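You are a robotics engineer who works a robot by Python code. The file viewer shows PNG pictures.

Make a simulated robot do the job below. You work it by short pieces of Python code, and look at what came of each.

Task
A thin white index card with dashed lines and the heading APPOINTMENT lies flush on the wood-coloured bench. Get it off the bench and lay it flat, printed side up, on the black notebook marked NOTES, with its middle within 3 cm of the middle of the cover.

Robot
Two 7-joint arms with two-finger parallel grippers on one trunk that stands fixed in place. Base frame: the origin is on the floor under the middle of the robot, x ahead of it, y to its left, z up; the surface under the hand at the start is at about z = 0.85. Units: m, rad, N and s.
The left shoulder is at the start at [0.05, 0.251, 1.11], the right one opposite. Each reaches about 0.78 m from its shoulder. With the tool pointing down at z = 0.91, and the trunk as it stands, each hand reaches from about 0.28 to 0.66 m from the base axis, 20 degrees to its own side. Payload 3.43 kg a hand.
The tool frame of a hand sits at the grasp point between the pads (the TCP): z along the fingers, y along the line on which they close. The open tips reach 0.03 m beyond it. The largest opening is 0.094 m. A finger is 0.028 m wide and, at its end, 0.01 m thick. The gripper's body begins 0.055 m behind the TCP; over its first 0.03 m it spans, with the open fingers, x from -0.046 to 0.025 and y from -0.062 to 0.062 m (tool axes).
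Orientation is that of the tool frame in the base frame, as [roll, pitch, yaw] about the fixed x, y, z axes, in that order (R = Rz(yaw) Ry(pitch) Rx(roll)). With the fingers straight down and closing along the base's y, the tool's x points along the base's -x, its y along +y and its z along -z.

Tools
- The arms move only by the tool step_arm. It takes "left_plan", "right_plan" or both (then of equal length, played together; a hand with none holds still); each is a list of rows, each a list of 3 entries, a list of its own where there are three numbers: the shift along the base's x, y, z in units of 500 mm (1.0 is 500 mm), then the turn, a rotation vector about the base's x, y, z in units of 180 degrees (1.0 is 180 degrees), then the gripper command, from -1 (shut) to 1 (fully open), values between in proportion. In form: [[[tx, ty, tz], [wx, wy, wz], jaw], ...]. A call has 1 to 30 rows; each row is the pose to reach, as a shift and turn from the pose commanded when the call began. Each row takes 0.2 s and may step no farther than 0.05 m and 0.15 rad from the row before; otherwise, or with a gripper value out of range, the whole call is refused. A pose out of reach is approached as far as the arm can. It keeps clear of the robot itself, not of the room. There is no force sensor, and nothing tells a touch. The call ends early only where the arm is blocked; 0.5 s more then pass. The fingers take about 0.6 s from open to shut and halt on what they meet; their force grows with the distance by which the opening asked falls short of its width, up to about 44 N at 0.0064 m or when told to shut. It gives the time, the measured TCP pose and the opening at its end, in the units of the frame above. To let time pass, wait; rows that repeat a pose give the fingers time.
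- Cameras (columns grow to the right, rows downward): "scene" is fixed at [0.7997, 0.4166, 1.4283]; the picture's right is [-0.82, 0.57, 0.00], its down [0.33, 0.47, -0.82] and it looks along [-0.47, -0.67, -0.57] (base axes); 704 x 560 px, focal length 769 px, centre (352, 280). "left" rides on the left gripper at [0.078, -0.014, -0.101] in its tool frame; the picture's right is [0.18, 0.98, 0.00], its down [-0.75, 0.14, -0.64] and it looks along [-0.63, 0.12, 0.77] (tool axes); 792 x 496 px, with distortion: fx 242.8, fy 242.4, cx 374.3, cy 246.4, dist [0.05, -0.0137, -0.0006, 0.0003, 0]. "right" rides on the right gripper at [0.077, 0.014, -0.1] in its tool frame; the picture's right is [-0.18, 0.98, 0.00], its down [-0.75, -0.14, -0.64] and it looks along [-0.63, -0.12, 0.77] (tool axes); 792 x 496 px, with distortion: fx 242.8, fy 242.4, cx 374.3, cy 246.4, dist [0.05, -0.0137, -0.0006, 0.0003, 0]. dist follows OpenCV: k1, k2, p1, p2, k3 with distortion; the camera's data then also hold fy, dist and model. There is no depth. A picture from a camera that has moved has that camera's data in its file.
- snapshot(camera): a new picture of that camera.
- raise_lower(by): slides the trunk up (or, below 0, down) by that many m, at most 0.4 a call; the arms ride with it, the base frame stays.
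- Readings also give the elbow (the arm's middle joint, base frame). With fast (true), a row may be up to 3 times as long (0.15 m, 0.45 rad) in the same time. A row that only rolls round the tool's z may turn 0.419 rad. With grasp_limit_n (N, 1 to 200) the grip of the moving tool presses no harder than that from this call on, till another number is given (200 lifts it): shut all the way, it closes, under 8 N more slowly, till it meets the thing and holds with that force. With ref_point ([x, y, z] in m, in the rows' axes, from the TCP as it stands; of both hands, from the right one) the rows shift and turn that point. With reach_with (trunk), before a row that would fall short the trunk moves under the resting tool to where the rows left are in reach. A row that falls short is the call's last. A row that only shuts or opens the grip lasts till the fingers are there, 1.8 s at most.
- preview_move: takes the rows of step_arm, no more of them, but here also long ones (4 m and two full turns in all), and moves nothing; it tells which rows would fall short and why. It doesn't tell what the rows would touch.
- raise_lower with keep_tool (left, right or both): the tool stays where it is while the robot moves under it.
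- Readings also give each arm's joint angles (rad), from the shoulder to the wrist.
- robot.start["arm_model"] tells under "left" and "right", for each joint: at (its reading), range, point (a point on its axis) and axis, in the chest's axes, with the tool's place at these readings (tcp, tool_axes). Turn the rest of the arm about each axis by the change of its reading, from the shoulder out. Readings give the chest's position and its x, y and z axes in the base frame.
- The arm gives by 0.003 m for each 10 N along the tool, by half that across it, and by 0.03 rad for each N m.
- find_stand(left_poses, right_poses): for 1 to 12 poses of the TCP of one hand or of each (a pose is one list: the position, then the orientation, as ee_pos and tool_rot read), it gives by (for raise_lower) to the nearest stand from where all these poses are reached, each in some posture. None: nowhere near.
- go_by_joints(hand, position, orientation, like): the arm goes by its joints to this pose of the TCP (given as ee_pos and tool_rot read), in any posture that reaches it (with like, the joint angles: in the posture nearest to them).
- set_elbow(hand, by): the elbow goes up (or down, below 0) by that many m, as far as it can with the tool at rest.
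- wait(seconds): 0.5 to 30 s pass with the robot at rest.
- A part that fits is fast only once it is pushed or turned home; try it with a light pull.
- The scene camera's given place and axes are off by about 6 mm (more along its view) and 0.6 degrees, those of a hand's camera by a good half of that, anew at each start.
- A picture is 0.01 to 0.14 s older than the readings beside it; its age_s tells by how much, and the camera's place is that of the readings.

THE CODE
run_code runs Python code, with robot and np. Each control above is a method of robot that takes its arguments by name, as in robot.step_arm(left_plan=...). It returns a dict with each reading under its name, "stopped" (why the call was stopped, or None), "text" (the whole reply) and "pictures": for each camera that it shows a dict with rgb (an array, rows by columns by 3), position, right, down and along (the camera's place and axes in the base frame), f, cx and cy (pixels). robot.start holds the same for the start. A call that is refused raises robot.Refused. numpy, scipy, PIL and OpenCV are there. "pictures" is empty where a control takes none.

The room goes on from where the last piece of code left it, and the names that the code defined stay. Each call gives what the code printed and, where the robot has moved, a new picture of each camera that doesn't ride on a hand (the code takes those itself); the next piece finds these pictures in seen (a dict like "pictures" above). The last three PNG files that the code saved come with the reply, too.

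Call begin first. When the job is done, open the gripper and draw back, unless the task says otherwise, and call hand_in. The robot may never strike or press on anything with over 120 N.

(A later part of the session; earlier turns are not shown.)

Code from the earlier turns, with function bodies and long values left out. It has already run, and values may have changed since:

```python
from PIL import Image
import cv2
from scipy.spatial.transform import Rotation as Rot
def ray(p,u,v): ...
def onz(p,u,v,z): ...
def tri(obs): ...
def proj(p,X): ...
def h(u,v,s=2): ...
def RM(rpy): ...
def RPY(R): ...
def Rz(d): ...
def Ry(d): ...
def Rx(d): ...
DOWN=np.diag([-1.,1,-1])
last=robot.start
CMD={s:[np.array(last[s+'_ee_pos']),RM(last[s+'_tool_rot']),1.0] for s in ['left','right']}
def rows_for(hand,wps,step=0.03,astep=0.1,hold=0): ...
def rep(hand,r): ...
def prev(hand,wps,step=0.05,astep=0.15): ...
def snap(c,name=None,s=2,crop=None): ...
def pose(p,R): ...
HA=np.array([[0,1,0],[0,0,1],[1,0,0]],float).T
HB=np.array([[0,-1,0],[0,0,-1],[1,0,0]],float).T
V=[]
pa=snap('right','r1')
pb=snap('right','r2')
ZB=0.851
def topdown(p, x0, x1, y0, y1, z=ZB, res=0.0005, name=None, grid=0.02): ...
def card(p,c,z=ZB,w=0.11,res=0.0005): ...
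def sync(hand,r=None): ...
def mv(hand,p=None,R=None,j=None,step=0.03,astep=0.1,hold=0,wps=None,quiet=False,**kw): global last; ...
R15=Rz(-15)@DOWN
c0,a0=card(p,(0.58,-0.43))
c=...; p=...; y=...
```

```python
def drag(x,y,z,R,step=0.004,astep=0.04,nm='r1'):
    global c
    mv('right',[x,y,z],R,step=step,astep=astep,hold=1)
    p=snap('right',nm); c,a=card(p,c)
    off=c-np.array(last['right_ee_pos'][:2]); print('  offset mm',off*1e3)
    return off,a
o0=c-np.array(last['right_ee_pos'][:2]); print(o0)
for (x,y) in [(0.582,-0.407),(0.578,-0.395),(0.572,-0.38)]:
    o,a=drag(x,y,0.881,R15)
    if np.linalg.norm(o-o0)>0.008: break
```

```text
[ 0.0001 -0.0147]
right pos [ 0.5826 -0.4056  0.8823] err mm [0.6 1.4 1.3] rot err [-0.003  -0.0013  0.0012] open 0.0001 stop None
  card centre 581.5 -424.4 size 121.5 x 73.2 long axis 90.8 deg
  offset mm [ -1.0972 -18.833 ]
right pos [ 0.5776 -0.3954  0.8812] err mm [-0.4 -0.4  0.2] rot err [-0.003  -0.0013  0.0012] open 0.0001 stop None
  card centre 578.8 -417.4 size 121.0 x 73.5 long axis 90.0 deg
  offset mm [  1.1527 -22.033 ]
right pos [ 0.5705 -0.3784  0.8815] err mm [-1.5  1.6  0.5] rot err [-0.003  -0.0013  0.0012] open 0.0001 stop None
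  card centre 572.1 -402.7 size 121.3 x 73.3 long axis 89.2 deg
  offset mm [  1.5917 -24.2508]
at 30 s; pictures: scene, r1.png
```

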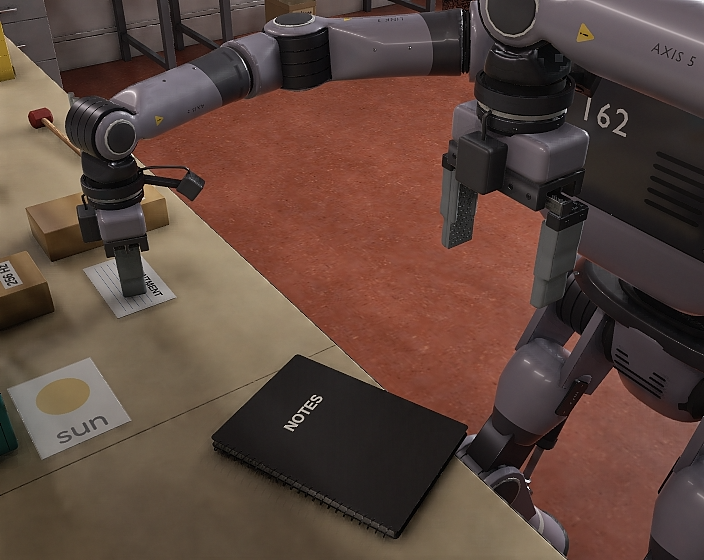

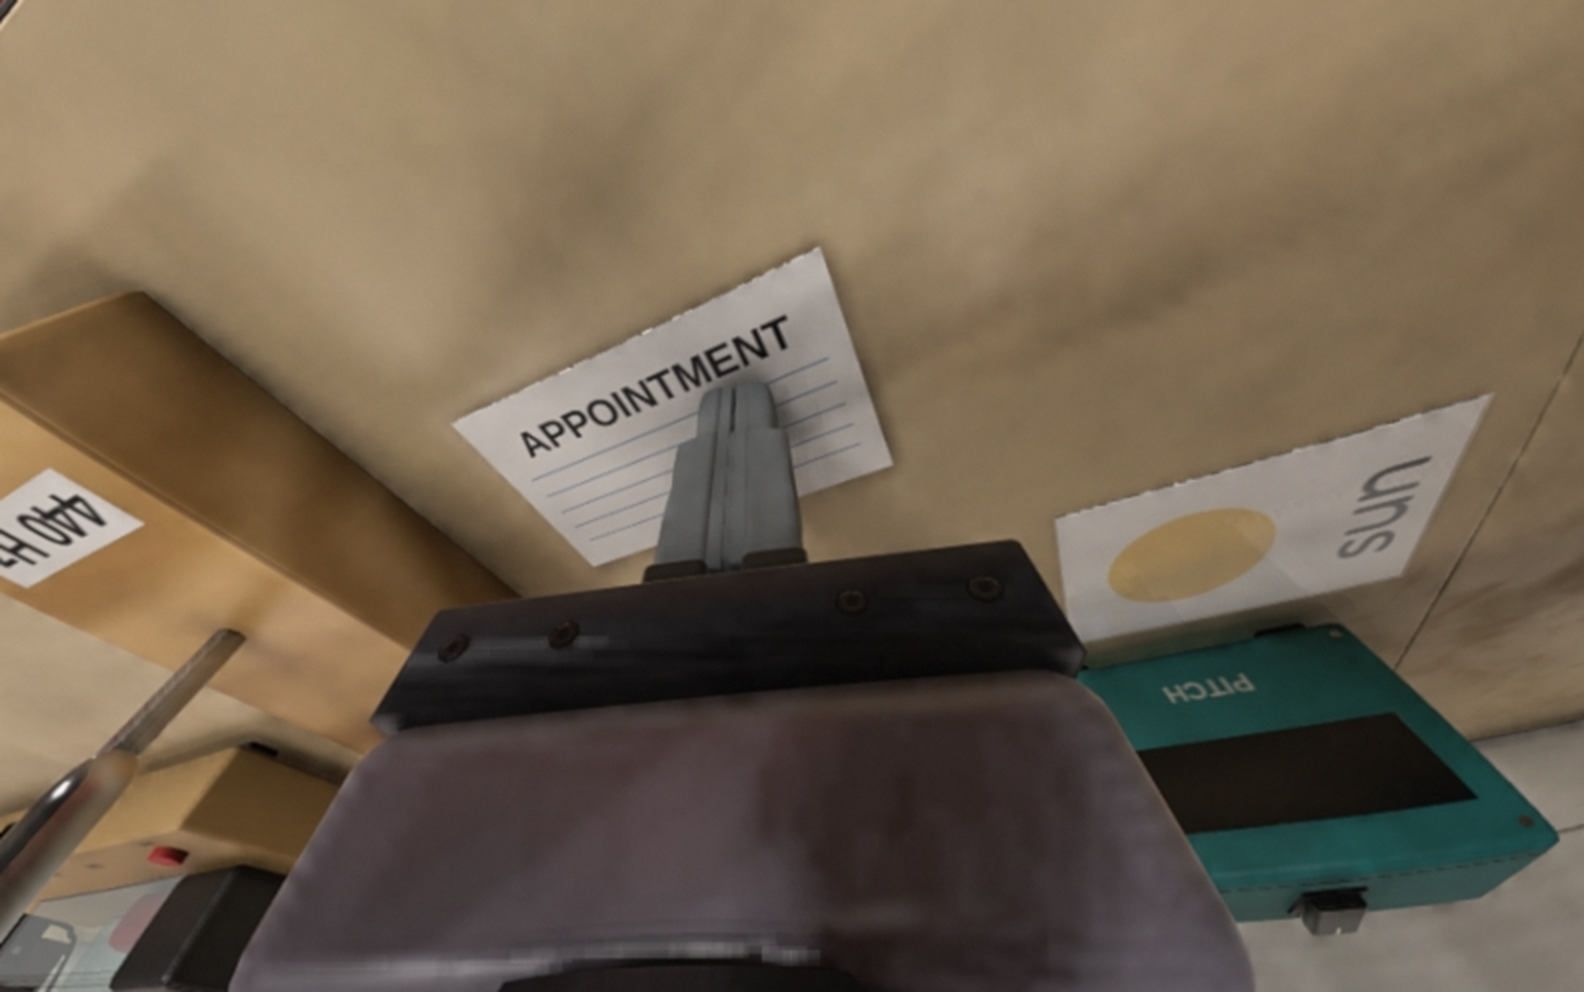

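```python
for (x,y,yaw) in [(0.565,-0.362,-25),(0.558,-0.345,-35),(0.551,-0.328,-45)]:
    o,a=drag(x,y,0.8807,Rz(yaw)@DOWN)
    if np.linalg.norm(o)>0.04: break
```

```text
right pos [ 0.5634 -0.36    0.8819] err mm [-1.6  2.   1.2] rot err [-0.005   0.0001  0.0017] open 0.0001 stop None
  card centre 563.2 -390.0 size 122.2 x 73.8 long axis 83.4 deg
  offset mm [ -0.2301 -29.9856]
right pos [ 0.5573 -0.3433  0.8824] err mm [-0.7  1.7  1.7] rot err [-0.0063  0.0007  0.0023] open 0.0001 stop None
  card centre 553.8 -375.5 size 122.7 x 74.1 long axis 77.2 deg
  offset mm [ -3.507  -32.1569]
right pos [ 0.5499 -0.3268  0.8827] err mm [-1.1  1.2  2. ] rot err [-0.0033 -0.0024 -0.0022] open 0.0001 stop None
  card centre 543.3 -359.1 size 123.3 x 73.4 long axis 70.2 deg
  offset mm [ -6.6098 -32.2759]
at 34 s; pictures: scene, r1.png
```

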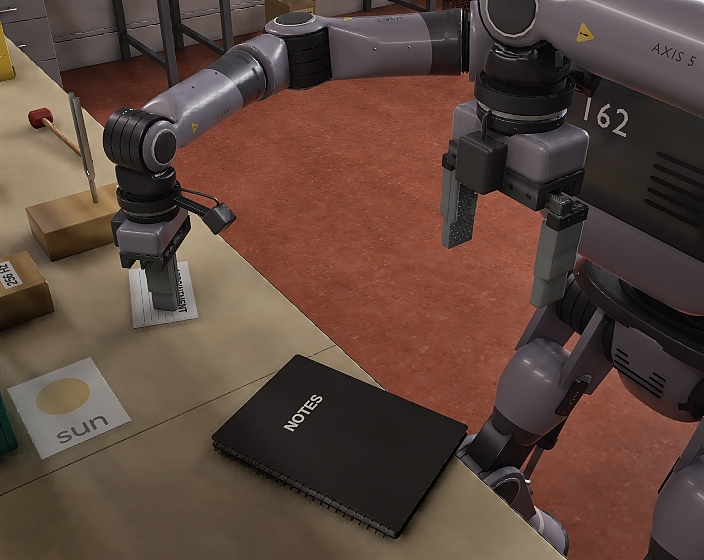

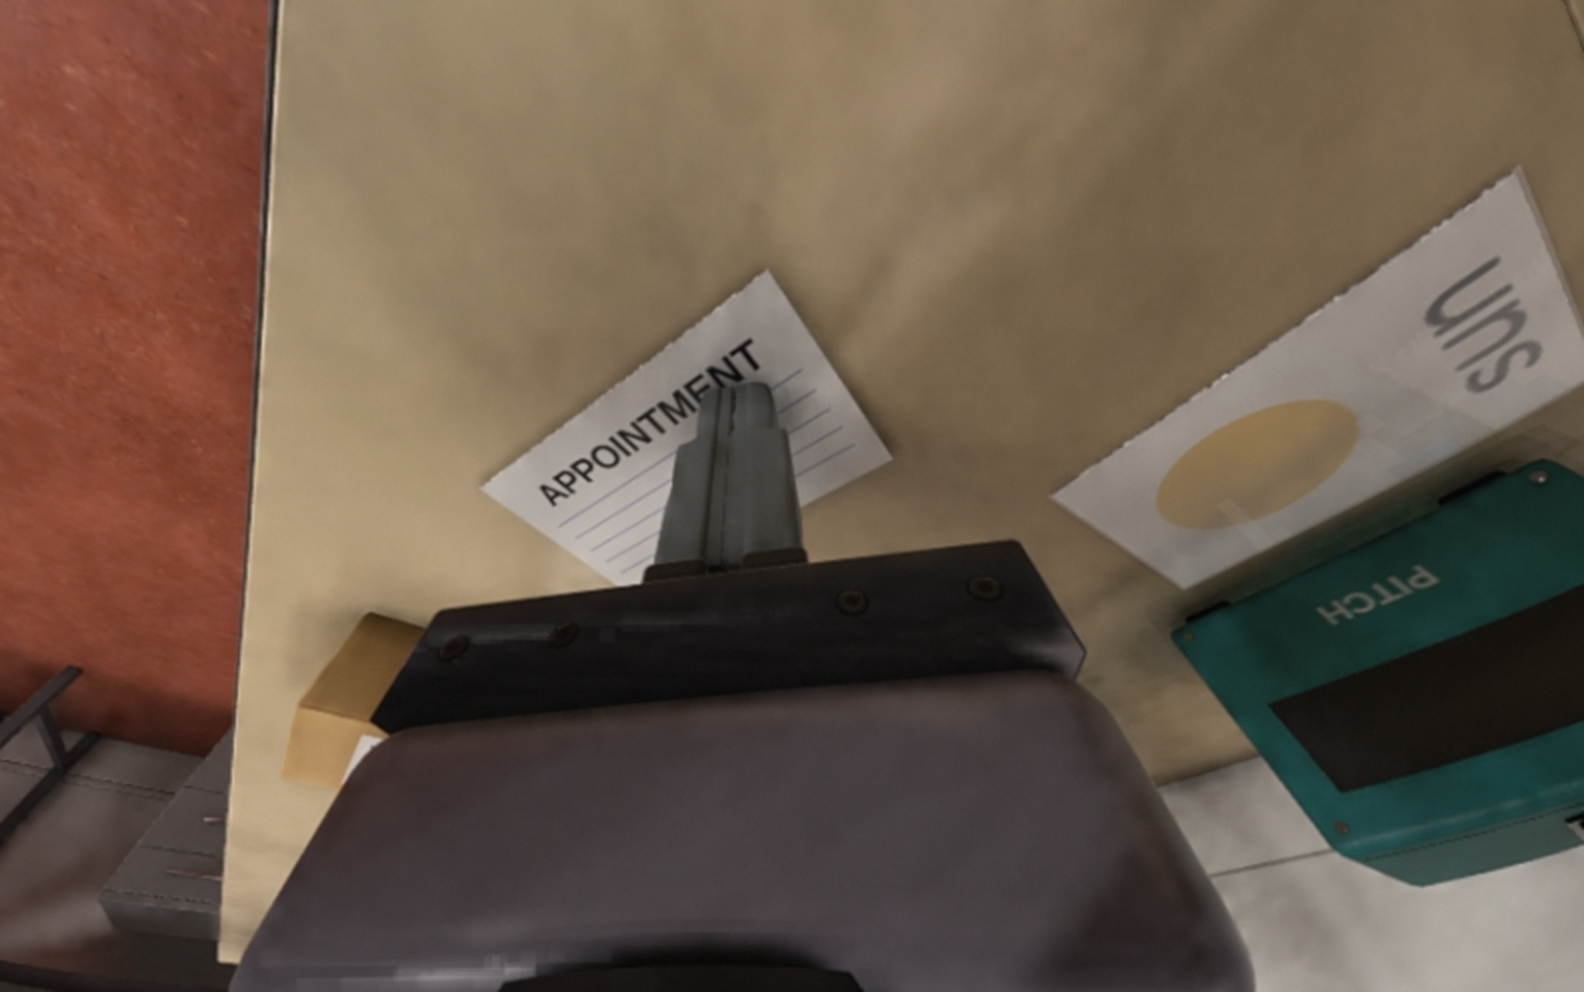

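```python
yaw=-45;x,y=0.551,-0.328
for i in range(6):
    yaw-=15; y+=0.006; x+=0.002
    o,a=drag(x,y,0.8807,Rz(yaw)@DOWN,step=0.003,astep=0.05)
    if np.linalg.norm(o)>0.044 or a<6: break
print(yaw,x,y); print(last['text'])
```

```text
right pos [ 0.5535 -0.3189  0.8823] err mm [0.5 3.1 1.6] rot err [-0.0054  0.0033  0.0026] open 0.0001 stop None
  card centre 545.4 -352.3 size 122.8 x 73.3 long axis 66.3 deg
  offset mm [ -8.1093 -33.4359]
right pos [ 0.5544 -0.3151  0.8822] err mm [-0.6  0.9  1.5] rot err [-0.0041  0.0037  0.0014] open 0.0001 stop None
  card centre 544.9 -346.3 size 122.8 x 72.9 long axis 61.9 deg
  offset mm [ -9.4667 -31.2286]
right pos [ 0.5567 -0.3085  0.8828] err mm [-0.3  1.5  2.1] rot err [-0.      0.0056  0.0032] open 0.0001 stop None
  card centre 527.0 -328.1 size 123.8 x 35.8 long axis 52.3 deg
  offset mm [-29.6554 -19.5964]
right pos [ 0.5587 -0.3019  0.8824] err mm [-0.3  2.1  1.7] rot err [-0.0002 -0.0006  0.002 ] open 0.0001 stop None
  card centre 571.9 -334.8 size 87.5 x 28.3 long axis 51.2 deg
  offset mm [ 13.1561 -32.92  ]
right pos [ 0.5608 -0.2955  0.8815] err mm [-0.2  2.5  0.8] rot err [-0.0006  0.001   0.0008] open 0.0001 stop None
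  card centre 566.3 -331.5 size 94.3 x 32.9 long axis 46.1 deg
  offset mm [  5.4596 -36.0342]
right pos [ 0.5633 -0.2917  0.8817] err mm [0.3 0.3 1. ] rot err [-0.0032 -0.0018  0.0036] open 0.0001 stop None
  card centre 566.2 -326.9 size 97.7 x 33.9 long axis 39.9 deg
  offset mm [  2.917  -35.2419]
-135 0.5630000000000001 -0.292
clock: 43.5
left_ee_pos: [0.3999, 0.061, 1.0927]
left_tool_rot: [-3.141, 0.0, -3.141]
left_opening: 0.0938
left_joint angles: [2.021, 0.333, -1.55, 1.607, 2.007, -1.717, 1.312]
left_elbow: [0.3113, 0.3263, 1.2334]
right_ee_pos: [0.5633, -0.2917, 0.8817]
right_tool_rot: [3.138, 0.001, 0.789]
right_opening: 0.0001
right_joint angles: [1.48, 0.632, -1.529, 1.133, -1.635, 1.531, -0.288]
right_elbow: [0.3038, -0.4096, 1.0844]
right joints allow a turn about the tool's z of: [3.316, -2.618]
trunk travel left (down, up): [-0.325, 0.107]
chest position: [-0.0002, 0.0008, 1.1079]
chest axes: [[1.0, 0.0, 0.0003], [0.0, 1.0, -0.0001], [-0.0003, 0.0001, 1.0]]
at 44 s; pictures: scene, r1.png
```

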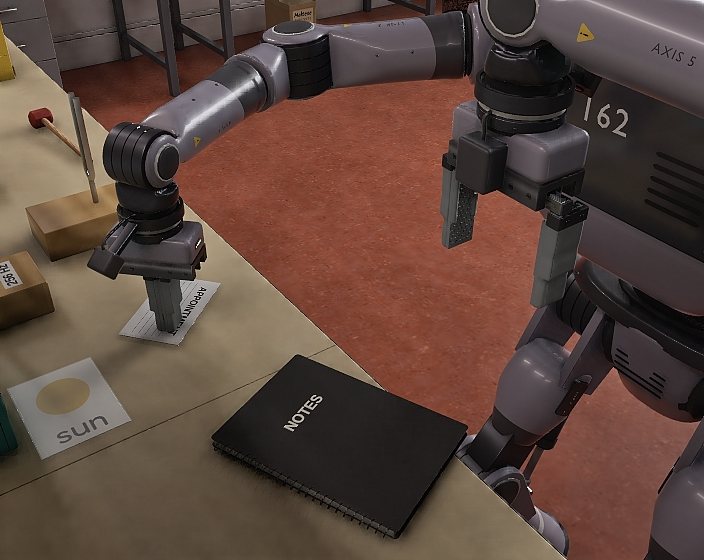

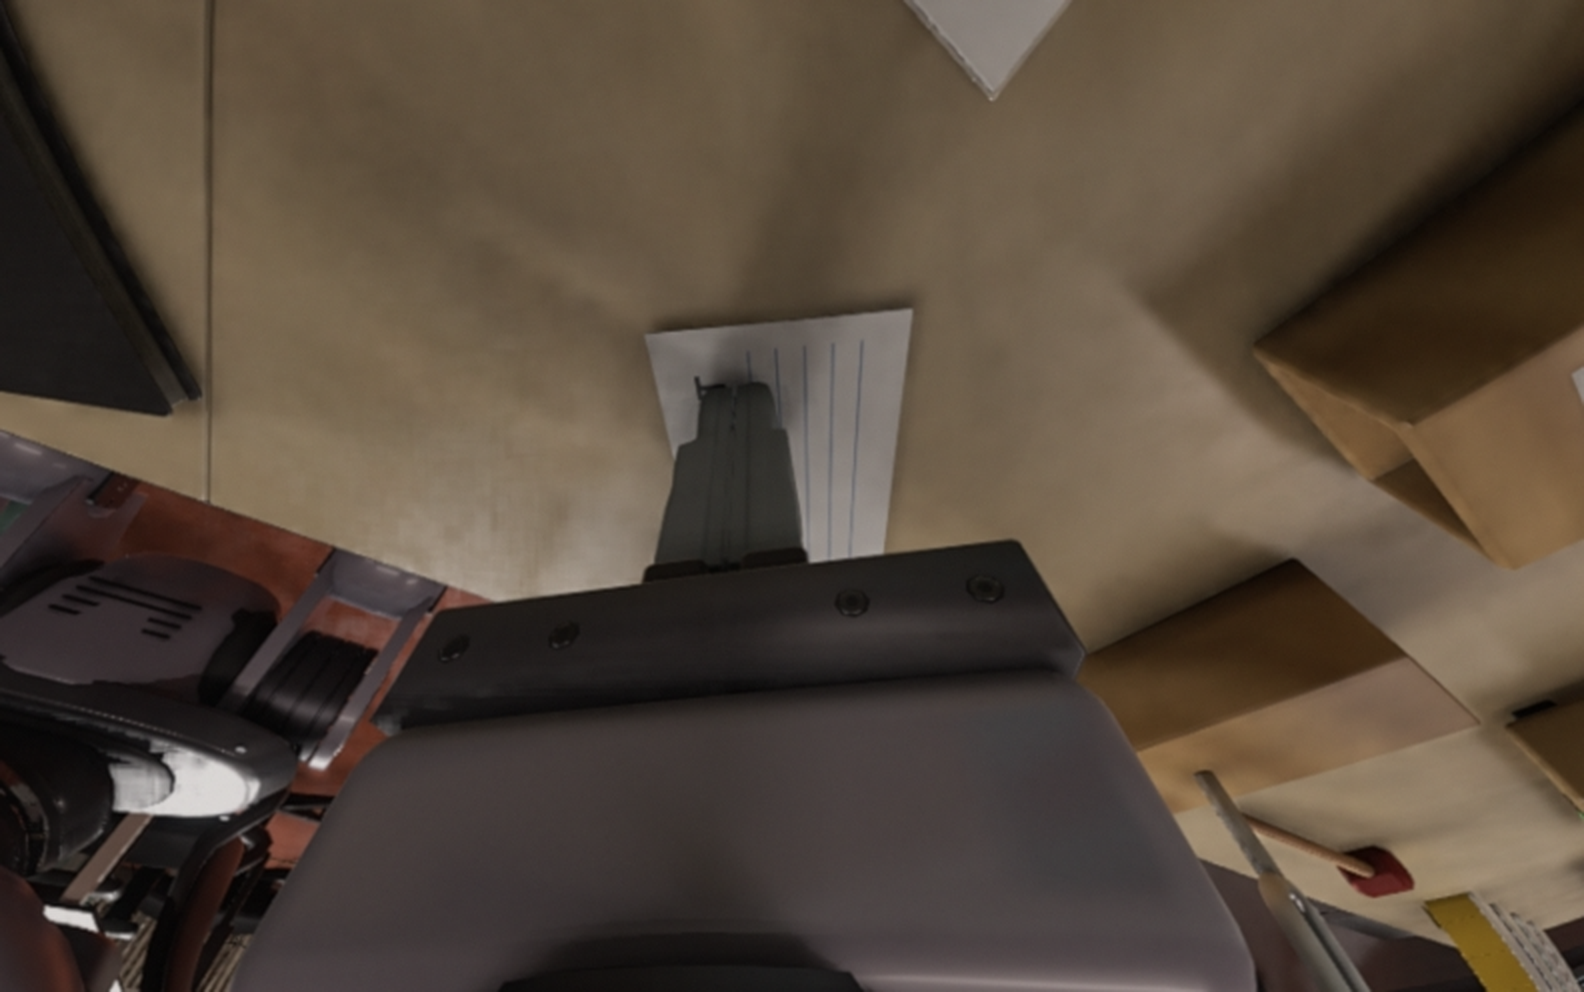

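```python
mv('right',[x,y,0.886],None,step=0.003)
mv('right',[x,y,0.91],None,step=0.012)
mv('right',[0.555,-0.32,0.91],Rz(-70)@DOWN,astep=0.14)
mv('right',[0.555,-0.325,0.91],Rz(0)@DOWN,astep=0.14,hold=1)
p=snap('right','r1'); c,a=card(p,(0.545,-0.32))
topdown(p,0.44,0.66,-0.46,-0.18,name='t1',res=0.0004);
```

```text
right pos [ 0.5632 -0.2908  0.8854] err mm [ 0.2  1.2 -0.6] rot err [-0.004  -0.0011  0.0016] open 0.0001 stop None
right pos [ 0.563  -0.2905  0.9095] err mm [-0.   1.5 -0.5] rot err [-0.0032 -0.0018  0.0016] open 0.0001 stop None
right pos [ 0.5557 -0.3186  0.9104] err mm [0.7 1.4 0.4] rot err [-0.0071 -0.0009  0.0011] open 0.0001 stop None
right pos [ 0.5546 -0.3232  0.911 ] err mm [-0.4  1.8  1. ] rot err [ 0.0026 -0.002   0.0056] open 0.0001 stop None
  card centre 550.6 -322.8 size 123.2 x 74.0 long axis 39.8 deg
at 50 s; pictures: scene, r1.png, t1.png
```

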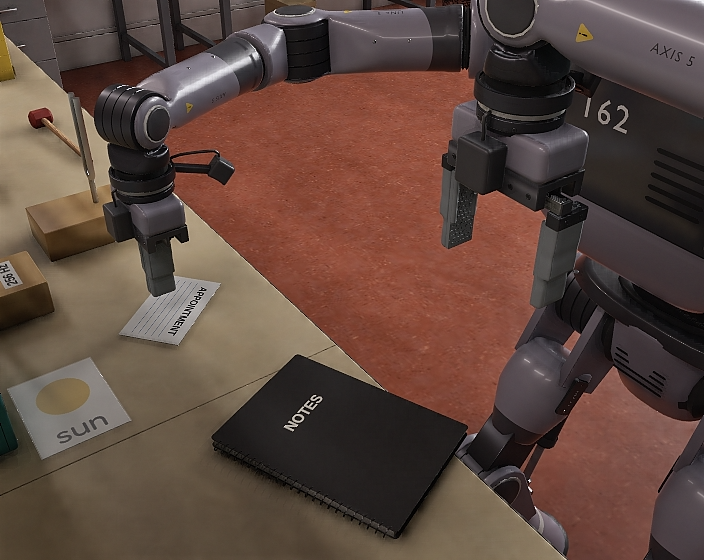

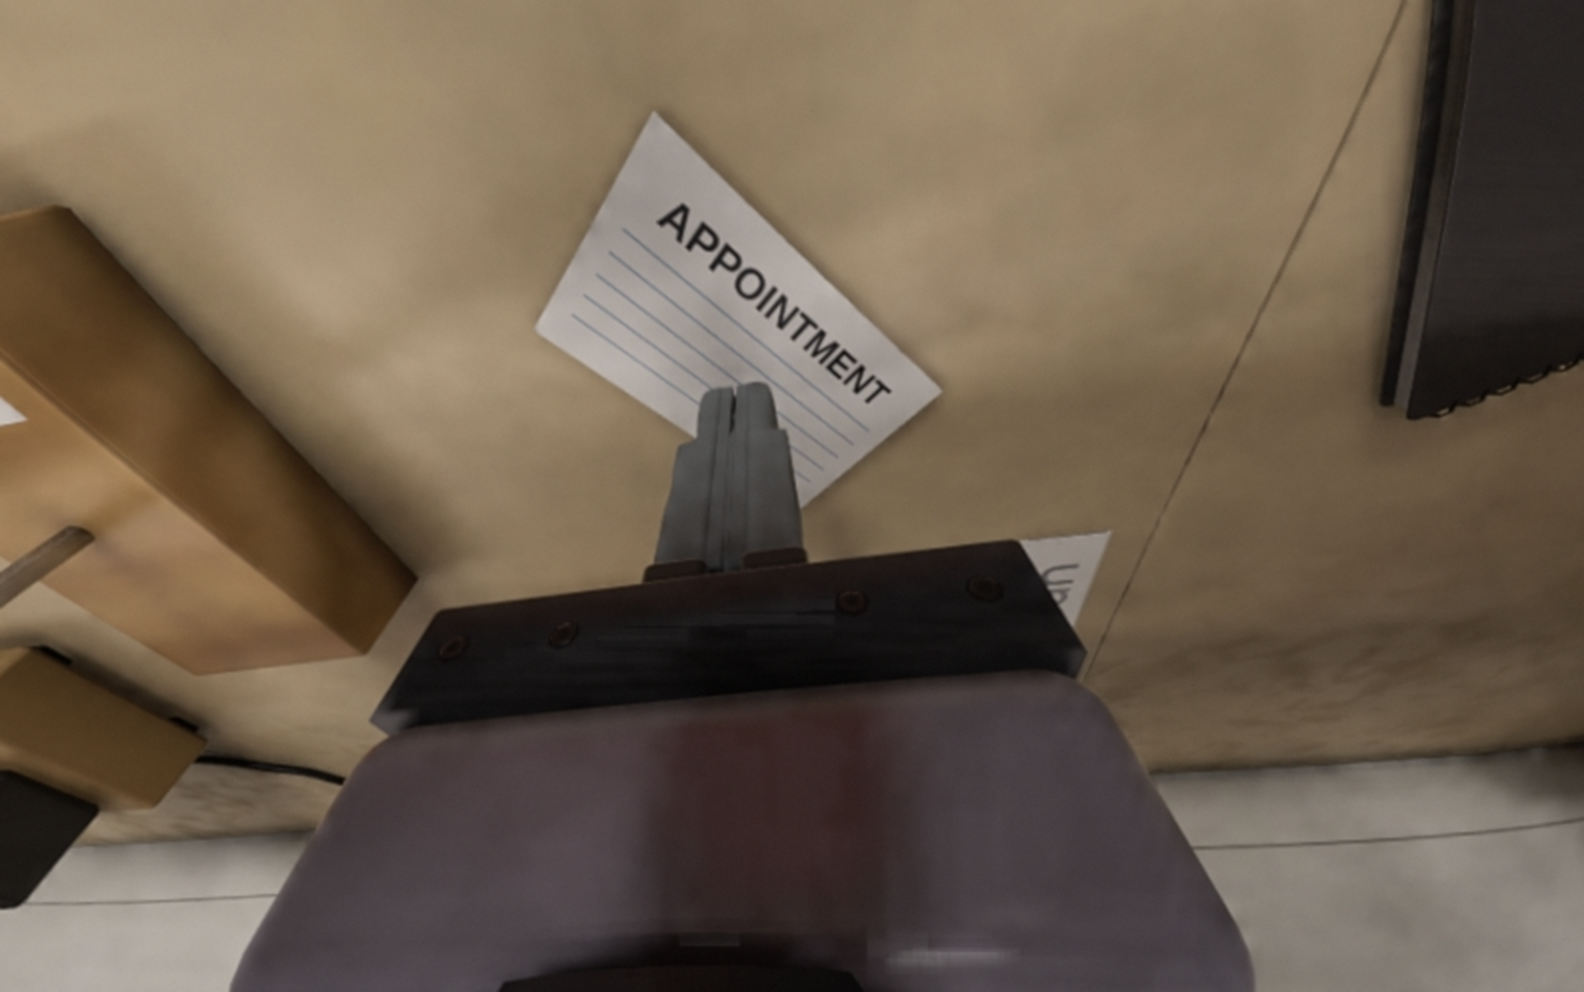

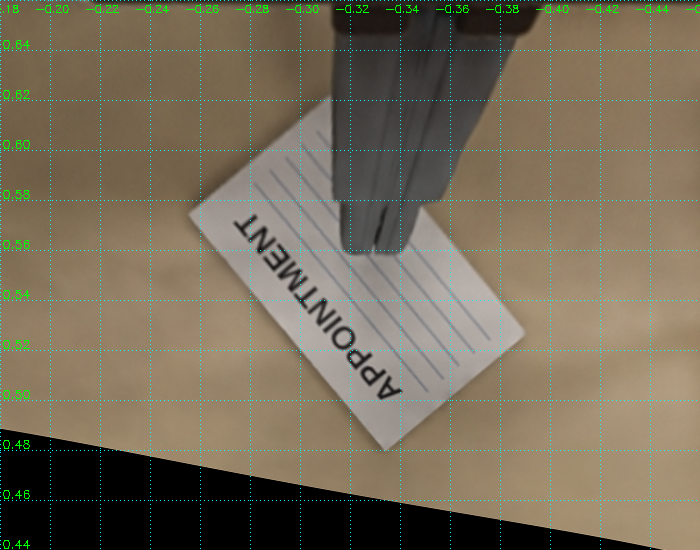

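```python
def card(p,c,z=ZB,w=0.09,res=0.0005,thr=100):
    im=topdown(p,c[0]-w,c[0]+w,c[1]-w,c[1]+w,z,res).astype(float)
    m=((im[...,2]>0.86*im[...,0])&(im[...,0]>thr)&(im[...,0]>im[...,1]+1)).astype('u1')
    m=cv2.morphologyEx(m,cv2.MORPH_OPEN,np.ones((3,3)))
    m=cv2.morphologyEx(m,cv2.MORPH_CLOSE,np.ones((7,7)))
    n,lab,st,ce=cv2.connectedComponentsWithStats(m)
    ok=[i for i in range(1,n) if st[i,4]>800 and np.linalg.norm(ce[i]-w/res)*res<0.06]
    rr,cc=np.nonzero(np.isin(lab,ok))
    pts=np.stack([c[0]+w-rr*res,c[1]+w-cc*res],1).astype('f4')
    (cx,cy),(a,b),ang=cv2.minAreaRect(pts*1000)
    if a<b: a,b,ang=b,a,ang+90
    ang=(ang+45)%180-45
    print('  card centre %.1f %.1f size %.1f x %.1f long axis %.1f deg'%(cx,cy,a,b,ang))
    return np.array([cx/1e3,cy/1e3]),ang
x,y,yaw=0.552,-0.322,0
mv('right',[x,y,0.886],DOWN,step=0.01,hold=1)
mv('right',[x,y,0.883],DOWN,step=0.0015,hold=1)
o,a=drag(x,y,0.881,DOWN,step=0.001)
for i in range(5):
    yaw-=14; x-=0.008; y+=0.003
    o,a=drag(x,y,0.8807,Rz(yaw)@DOWN,step=0.003,astep=0.05)
    if np.linalg.norm(o)>0.025 or a<5: break
print(yaw,x,y)
```

```text
right pos [ 0.5509 -0.3191  0.8869] err mm [-1.1  2.9  0.9] rot err [ 0.0006 -0.005   0.0016] open 0.0001 stop None
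right pos [ 0.5518 -0.3212  0.8829] err mm [-0.2  0.8 -0.1] rot err [ 0.0026 -0.005   0.0016] open 0.0001 stop None
right pos [ 0.5509 -0.3197  0.8816] err mm [-1.1  2.3  0.6] rot err [ 0.0026 -0.005   0.0016] open 0.0001 stop None
  card centre 550.8 -323.0 size 122.4 x 73.2 long axis 39.8 deg
  offset mm [-0.0804 -3.2836]
right pos [ 0.5429 -0.3172  0.8826] err mm [-1.1  1.8  1.9] rot err [-0.003  -0.0054  0.0057] open 0.0001 stop None
  card centre 543.8 -319.4 size 121.3 x 72.7 long axis 36.9 deg
  offset mm [ 0.9297 -2.2136]
right pos [ 0.5355 -0.3135  0.8826] err mm [-0.5  2.5  1.9] rot err [-0.0042 -0.0046  0.0041] open 0.0001 stop None
  card centre 538.5 -315.6 size 121.6 x 73.2 long axis 34.1 deg
  offset mm [ 2.9659 -2.0891]
right pos [ 0.5277 -0.3113  0.8823] err mm [-0.3  1.7  1.6] rot err [-0.0018 -0.0011  0.0004] open 0.0001 stop None
  card centre 533.7 -313.5 size 121.9 x 73.7 long axis 31.4 deg
  offset mm [ 5.9948 -2.1728]
right pos [ 0.5197 -0.3081  0.8823] err mm [-0.3  1.9  1.6] rot err [-0.0033 -0.0041  0.0008] open 0.0001 stop None
  card centre 526.9 -310.9 size 121.4 x 73.3 long axis 28.4 deg
  offset mm [ 7.2019 -2.8128]
right pos [ 0.512  -0.3058  0.883 ] err mm [0.  1.2 2.3] rot err [ 0.0005 -0.0015  0.0031] open 0.0001 stop None
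  card centre 520.4 -305.3 size 121.7 x 73.2 long axis 25.6 deg
  offset mm [8.4244 0.5157]
-70 0.512 -0.307
at 59 s; pictures: scene, r1.png
```

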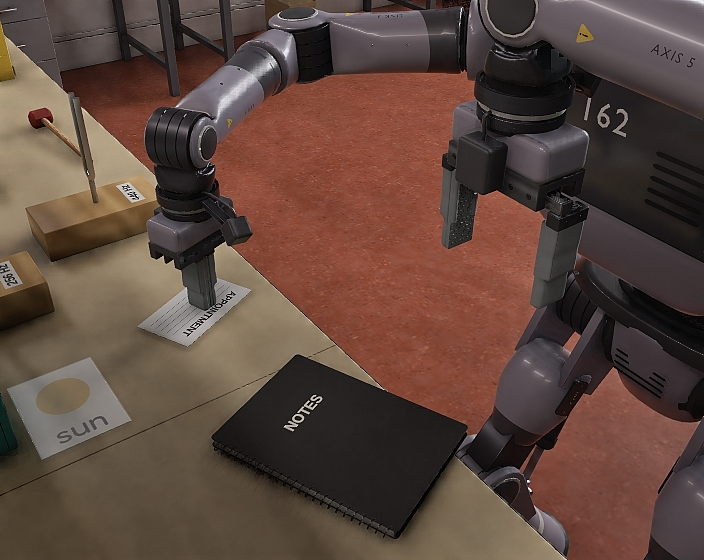

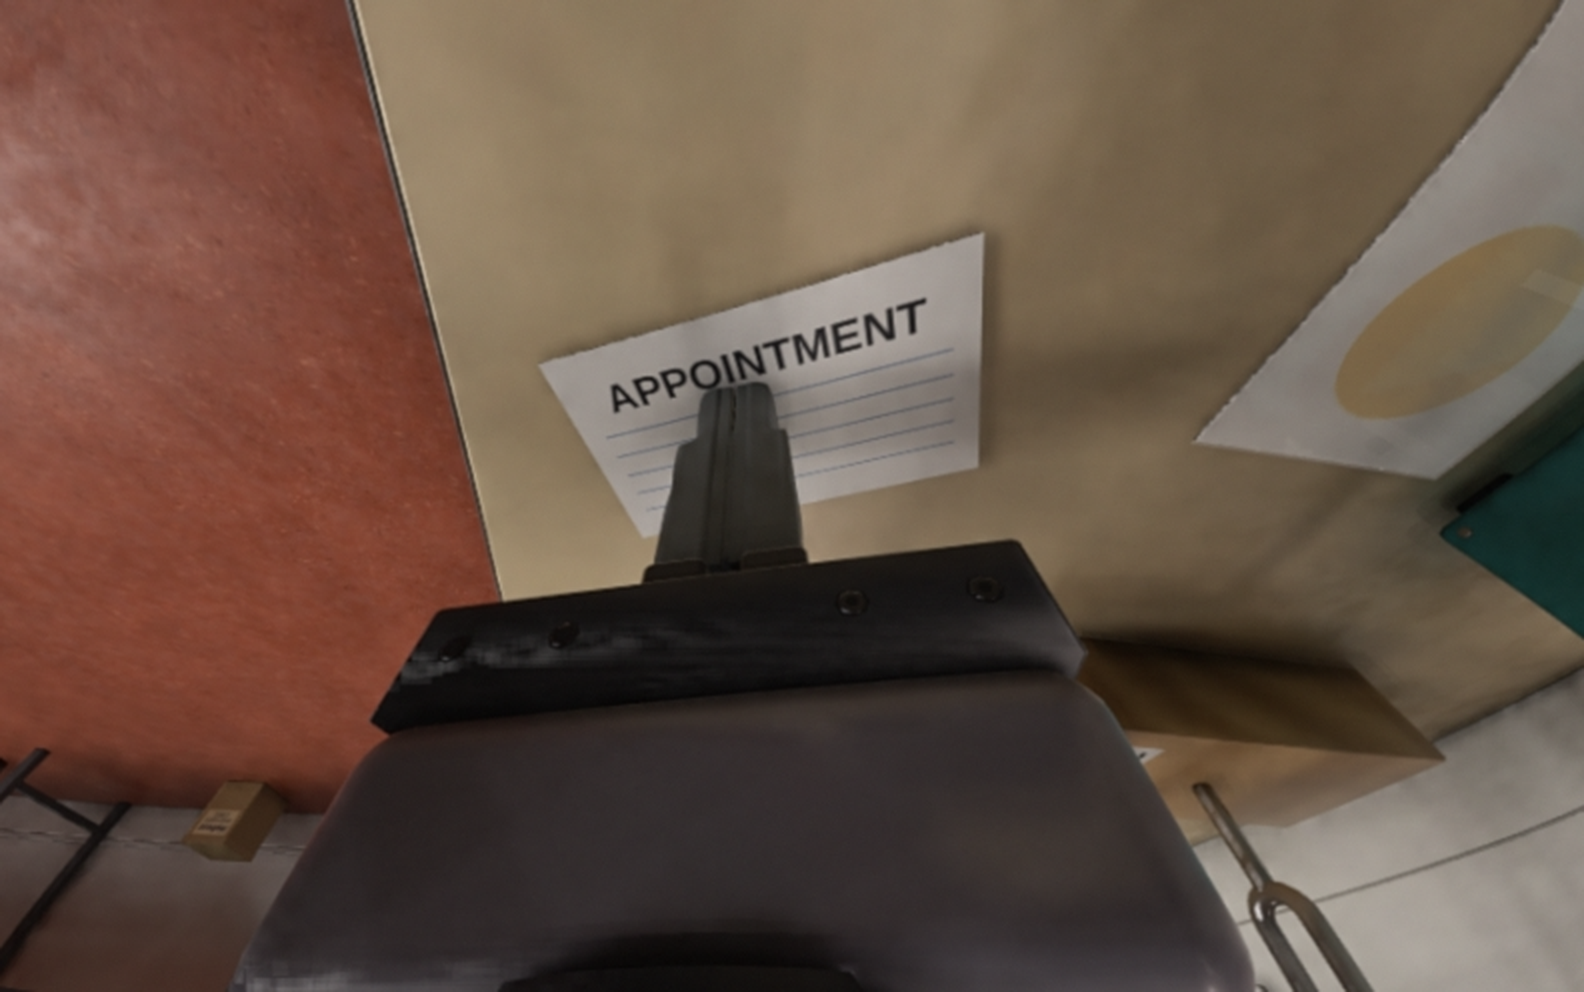

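```python
def lift(z=0.895):
    p0=CMD['right'][0]
    mv('right',[p0[0],p0[1],p0[2]+0.005],None,step=0.0025,quiet=True)
    mv('right',[p0[0],p0[1],z],None,step=0.01,quiet=True)
def touch(x,y,yaw,z=0.881):
    R=Rz(yaw)@DOWN
    mv('right',[x,y,CMD['right'][0][2]],R,step=0.015,astep=0.14,quiet=True)
    mv('right',[x,y,z+0.005],R,step=0.008,hold=1,quiet=True)
    mv('right',[x,y,z+0.002],R,step=0.0015,hold=1,quiet=True)
    return drag(x,y,z,R,step=0.001)
lift()
u=np.array([np.cos(np.radians(a)),np.sin(np.radians(a))])
x,y=c-0.028*u; yaw=-45
o,a=touch(x,y,yaw)
for i in range(4):
    yaw-=12; y+=0.009
    o,a=drag(x,y,0.8808,Rz(yaw)@DOWN,step=0.003,astep=0.05)
    if np.linalg.norm(o)>0.042 or a<8: break
print(yaw,x,y)
```

```text
right pos [ 0.4959 -0.3167  0.8825] err mm [0.7282 0.6801 1.5   ] rot err [-0.001  -0.0047 -0.0042] open 0.0001 stop None
  card centre 521.6 -308.6 size 121.7 x 73.2 long axis 25.5 deg
  offset mm [25.7123  8.1129]
right pos [ 0.4949 -0.3073  0.8817] err mm [-0.2718  1.0801  0.9   ] rot err [-0.0025 -0.0035  0.0042] open 0.0001 stop None
  card centre 522.9 -300.3 size 121.9 x 73.3 long axis 21.8 deg
  offset mm [28.0313  7.0405]
right pos [ 0.4958 -0.2981  0.8827] err mm [0.6282 1.2801 1.9   ] rot err [-0.0013  0.0034 -0.0013] open 0.0001 stop None
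  card centre 524.6 -294.2 size 122.1 x 73.6 long axis 18.9 deg
  offset mm [28.8182  3.9328]
right pos [ 0.496  -0.2872  0.883 ] err mm [0.8282 3.1801 2.2   ] rot err [-0.0039 -0.0012 -0.0019] open 0.0001 stop None
  card centre 525.6 -286.1 size 121.6 x 73.3 long axis 15.7 deg
  offset mm [29.639   1.0698]
right pos [ 0.4946 -0.2798  0.8823] err mm [-0.5718  1.5801  1.5   ] rot err [-0.0031 -0.0014  0.0026] open 0.0001 stop None
  card centre 526.2 -279.1 size 121.4 x 73.1 long axis 11.7 deg
  offset mm [31.562   0.6681]
-93 0.4951718059098739 -0.2813800708960212
at 69 s; pictures: scene, r1.png
```

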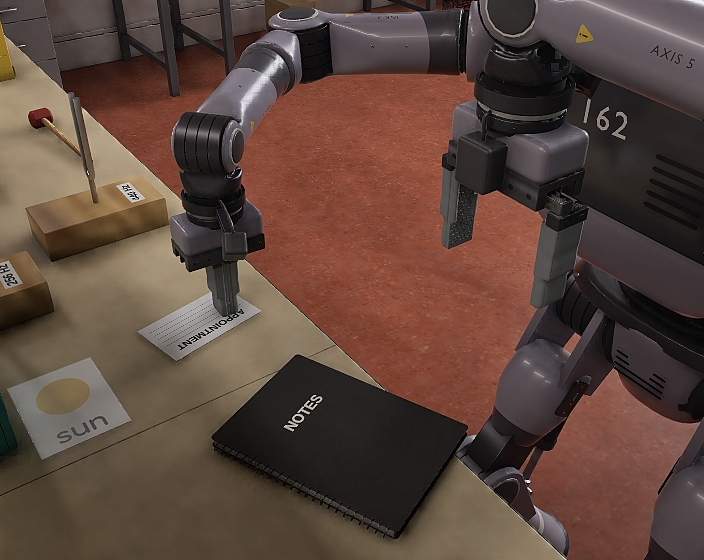

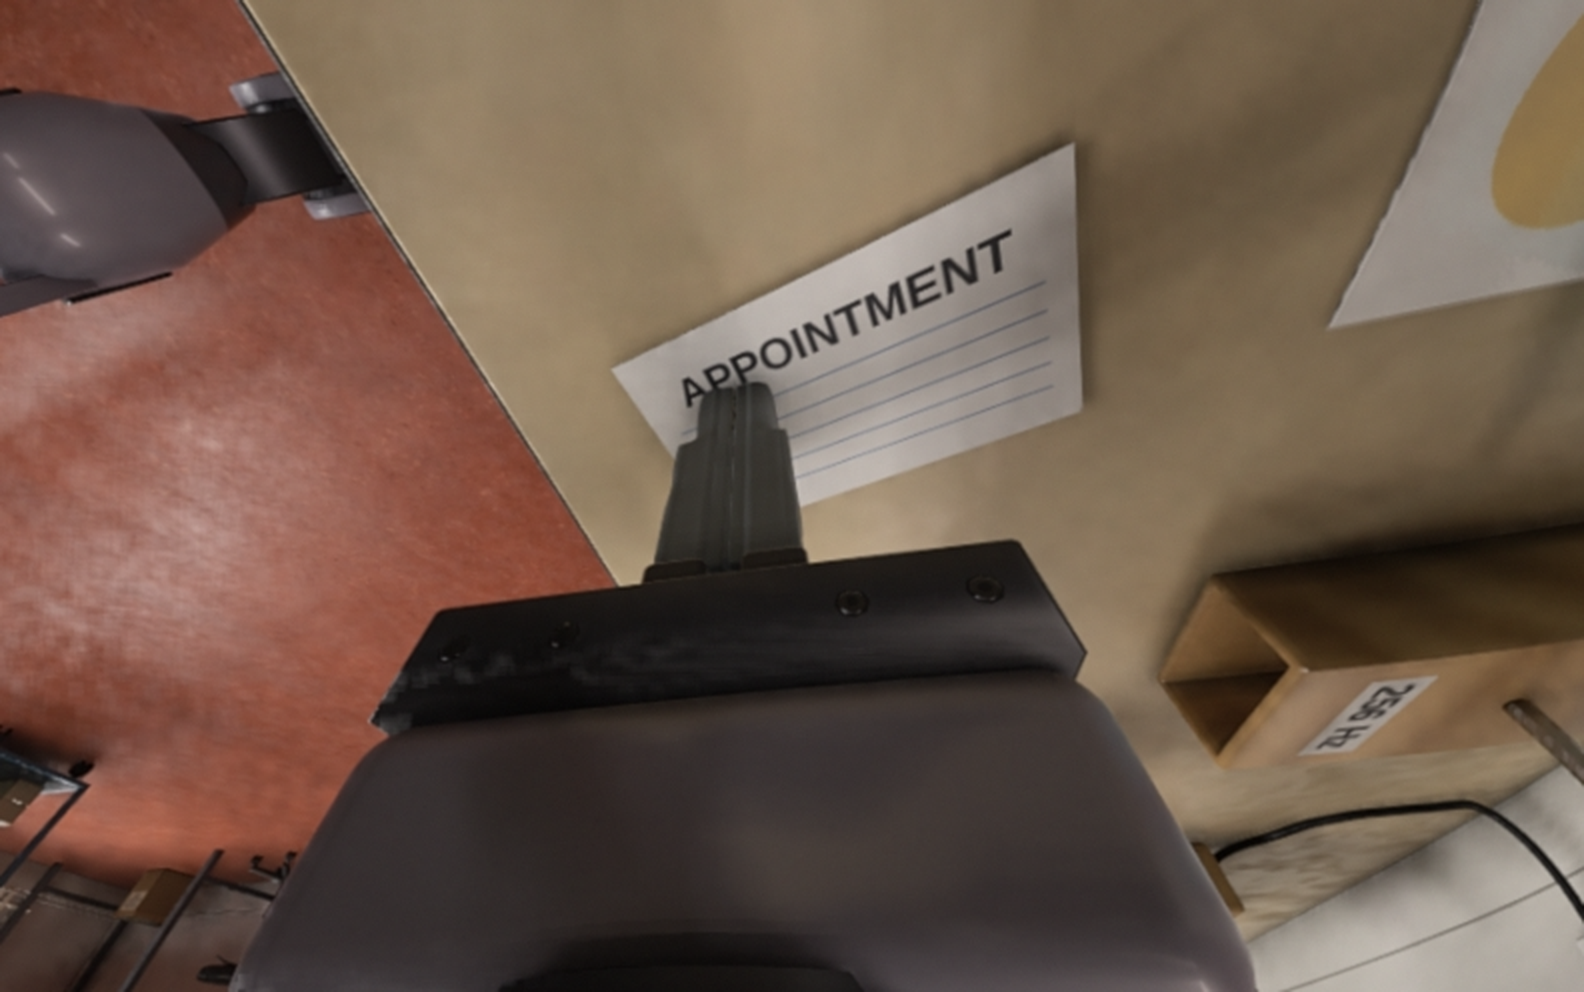

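```python
lift(0.90)
from scipy.optimize import least_squares
AM=robot.start['arm_model']
def fk(hand,q,chest=None):
    m=AM[hand]; R=np.eye(3); t=np.zeros(3); pts=[]
    for i in range(7):
        a=np.array(m['axis'][i]);a=a/np.linalg.norm(a); p=np.array(m['point'][i])
        pts.append(R@p+t)
        Ri=Rot.from_rotvec(a*(q[i]-m['at'][i])).as_matrix()
        t=t+R@(p-Ri@p); R=R@Ri
    ch=np.array(last['chest position']) if chest is None else np.array(chest)
    return R@np.array(m['tcp'])+t+ch, R@np.array(m['tool_axes']).T, np.array(pts)+ch
print(fk('right',last['right_joint angles'])[:2],last['right_ee_pos'],RM(last['right_tool_rot']))
def ik(hand,p,R,q0,chest=None,w=0.002):
    lo,hi=np.array(AM[hand]['range']).T
    def f(q):
        pp,RR,_=fk(hand,q,chest)
        return np.r_[(pp-p)*3,Rot.from_matrix(RR@R.T).as_rotvec(),w*(q-q0)]
    s=least_squares(f,np.clip(q0,lo+.06,hi-.06),bounds=(lo+.05,hi-.05))
    return s.x,np.linalg.norm(s.fun[:6]),np.minimum(s.x-lo,hi-s.x).min()
rng=np.random.default_rng(0)
lo,hi=np.array(AM['right']['range']).T
for dz in [0,0.09]:
  ch=[0,0,1.108+dz]
  for nm,H in [('A',HA),('B',HB)]:
    sols=[]
    for k in range(14):
        q,e,m=ik('right',np.array([0.378,-0.295,0.852]),Rz(10)@H,rng.uniform(lo,hi),ch)
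        if e<0.003:
            q2,e2,m2=ik('right',np.array([0.4045,-0.073,0.865]),Rz(22)@H,q,ch)
            sols.append((m,q,e2,m2,q2))
    sols.sort(key=lambda s:-min(s[0],s[3]))
    for s in sols[:4]: print(dz,nm,'m %.2f'%s[0],s[1].round(2),fk('right',s[1],ch)[2][3].round(2),'| e %.3f m %.2f'%s[2:4],s[4].round(2),fk('right',s[4],ch)[2][3].round(2))
```

```text
(array([ 0.496 , -0.2808,  0.9021]), array([[ 0.0522,  0.9986,  0.0028],
       [ 0.9986, -0.0522, -0.0028],
       [-0.0026,  0.003 , -1.    ]])) [0.4953, -0.2799, 0.902] [[ 0.0498  0.9988  0.0034]
 [ 0.9988 -0.0498 -0.0032]
 [-0.003   0.0036 -1.    ]]
0 A m 0.32 [ 0.73  1.32 -1.82  2.2   1.87  1.17  0.7 ] [ 0.11 -0.53  1.04] | e 0.000 m 0.39 [ 0.81  0.68 -1.77  2.13  2.19  1.23  0.22] [ 0.22 -0.42  0.94]
0 A m 0.25 [-0.62  0.39  0.09  2.2  -0.82  0.02  2.75] [-0.09 -0.36  0.87] | e 0.000 m 0.39 [-0.24  0.24 -0.58  2.13 -0.79 -0.33  2.4 ] [-0.   -0.31  0.82]
0 A m 0.32 [ 0.99  1.29 -2.11  2.2  -1.24 -1.24 -2.42] [ 0.13 -0.53  1.05] | e 0.000 m 0.17 [ 0.99  0.64 -1.96  2.13 -0.9  -1.34 -2.83] [ 0.25 -0.41  0.96]
0 A m 0.32 [-0.63  0.49  0.04  2.2  -1.73 -0.09 -2.57] [-0.09 -0.39  0.88] | e 0.000 m 0.16 [-0.45 -0.24 -0.26  2.13 -2.36  0.33 -2.66] [-0.06 -0.18  0.84]
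0 B m 0.32 [ 1.09  1.27 -2.23  2.2  -1.23 -1.28  0.74] [ 0.14 -0.53  1.05] | e 0.000 m 0.39 [ 1.05  0.61 -2.04  2.13 -0.87 -1.39  0.35] [ 0.27 -0.41  0.98]
0 B m 0.32 [-0.63  0.41  0.08  2.2   0.36  0.02 -1.55] [-0.09 -0.37  0.88] | e 0.000 m 0.39 [-0.37 -0.01 -0.39  2.13  0.08 -0.22 -1.79] [-0.04 -0.24  0.82]
0 B m 0.14 [-0.63  0.4   0.09  2.2   2.72 -0.02  2.36] [-0.09 -0.37  0.87] | e 0.000 m 0.28 [-0.29  0.15 -0.5   2.13  2.58  0.26  2.1 ] [-0.02 -0.29  0.82]
0 B m 0.05 [-0.39 -0.35  0.54  2.2  -1.75  0.82  0.15] [-0.04 -0.16  0.84] | e 0.000 m 0.05 [-0.48 -0.35 -0.2   2.13 -2.22  0.42  0.27] [-0.06 -0.14  0.85]
0.09 A m 0.65 [ 0.4   1.11 -1.59  1.86  1.71  1.18  0.83] [ 0.11 -0.51  1.06] | e 0.000 m 0.70 [ 0.52  0.61 -1.6   1.81  1.91  1.06  0.39] [ 0.18 -0.41  0.98]
0.09 A m 0.65 [ 0.25  1.11 -1.4   1.86  1.67  1.11  0.82] [ 0.09 -0.51  1.05] | e 0.000 m 0.70 [ 0.4   0.61 -1.45  1.81  1.85  0.96  0.35] [ 0.15 -0.4   0.96]
0.09 A m 0.60 [-0.55  0.29  0.04  1.86 -0.18  0.29  2.01] [-0.08 -0.34  0.94] | e 0.000 m 0.41 [-0.36  0.01 -0.37  1.81 -0.37  0.1   1.82] [-0.04 -0.25  0.91]
0.09 A m 0.39 [ 0.86  1.04 -2.17  1.86 -1.28 -1.41 -2.26] [ 0.17 -0.5   1.08] | e 0.000 m 0.39 [ 0.87  0.53 -2.05  1.81 -1.04 -1.35 -2.61] [ 0.25 -0.39  1.02]
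0.09 B m 0.65 [ 0.47  1.11 -1.67  1.86 -1.41 -1.21  0.83] [ 0.12 -0.51  1.06] | e 0.000 m 0.70 [ 0.57  0.61 -1.67  1.81 -1.21 -1.1   0.4 ] [ 0.19 -0.4   0.98]
0.09 B m 0.65 [ 0.26  1.11 -1.41  1.86 -1.47 -1.11  0.82] [ 0.09 -0.51  1.05] | e 0.000 m 0.70 [ 0.41  0.61 -1.46  1.81 -1.29 -0.97  0.35] [ 0.15 -0.4   0.96]
0.09 B m 0.65 [ 0.29  1.11 -1.45  1.86 -1.46 -1.13  0.82] [ 0.1  -0.51  1.06] | e 0.000 m 0.70 [ 0.43  0.61 -1.49  1.81 -1.28 -0.99  0.36] [ 0.16 -0.4   0.97]
0.09 B m 0.60 [-0.55  0.4  -0.05  1.86  0.3   0.29 -1.55] [-0.08 -0.37  0.95] | e 0.000 m 0.45 [-0.34  0.05 -0.4   1.81  0.1   0.09 -1.76] [-0.03 -0.26  0.91]
at 71 s; pictures: scene
```

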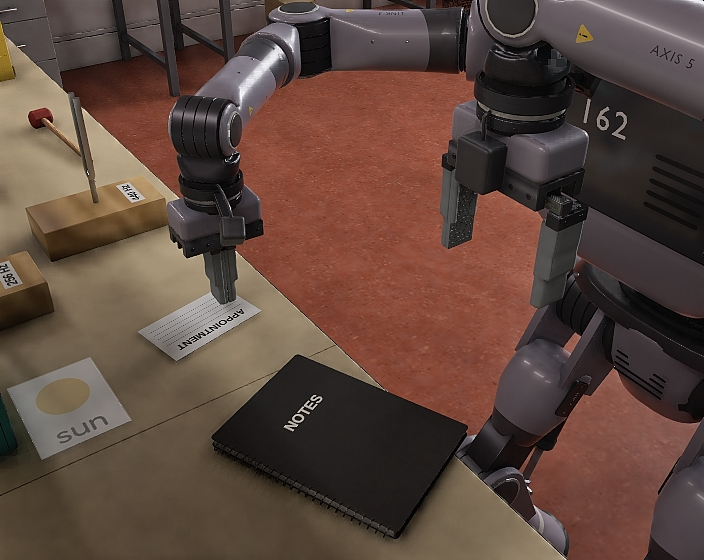

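```python
u=np.array([np.cos(np.radians(a)),np.sin(np.radians(a))])
x,y=c+0.018*u; yaw=-80
o,a=touch(x,y,yaw)
o0=o.copy()
for i in range(8):
    d=min(0.014,c[0]-0.458)
    if d<0.002: break
    x-=d; y-=0.003; yaw-=2
    o,a=drag(x,y,0.8809,Rz(yaw)@DOWN,step=0.003,astep=0.05)
    if np.linalg.norm(o-o0)>0.018: break
print(yaw,x,y)
p=snap('right','r1'); topdown(p,0.37,0.55,-0.40,-0.18,name='t1',res=0.0003,grid=0.01);
```

```text
right pos [ 0.5441 -0.2733  0.8826] err mm [0.3144 2.1698 1.6   ] rot err [-0.0016  0.0034  0.0047] open 0.0001 stop None
  card centre 528.6 -279.8 size 121.9 x 73.4 long axis 11.7 deg
  offset mm [-15.4999  -6.4556]
right pos [ 0.5296 -0.2769  0.8823] err mm [-0.1856  1.5698  1.4   ] rot err [ 0.0012 -0.0014  0.0036] open 0.0001 stop None
  card centre 520.8 -281.1 size 121.7 x 73.3 long axis 11.0 deg
  offset mm [-8.8384 -4.1506]
right pos [ 0.5146 -0.2797  0.8829] err mm [-1.1856  1.7698  2.    ] rot err [-0.0028 -0.0019  0.0045] open 0.0001 stop None
  card centre 511.4 -282.4 size 121.3 x 73.0 long axis 10.3 deg
  offset mm [-3.2481 -2.6932]
right pos [ 0.502  -0.2836  0.8827] err mm [0.2144 0.8698 1.8   ] rot err [-0.0029 -0.0018 -0.0016] open 0.0001 stop None
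  card centre 501.4 -285.6 size 122.6 x 73.6 long axis 9.4 deg
  offset mm [-0.6471 -1.9606]
right pos [ 0.487  -0.2856  0.8821] err mm [-0.7856  1.8698  1.2   ] rot err [-0.0039 -0.0017 -0.0007] open 0.0001 stop None
  card centre 491.5 -285.9 size 122.0 x 73.3 long axis 8.4 deg
  offset mm [ 4.4868 -0.2764]
-88 0.4877855963233535 -0.2874698237910822
at 80 s; pictures: scene, r1.png, t1.png
```

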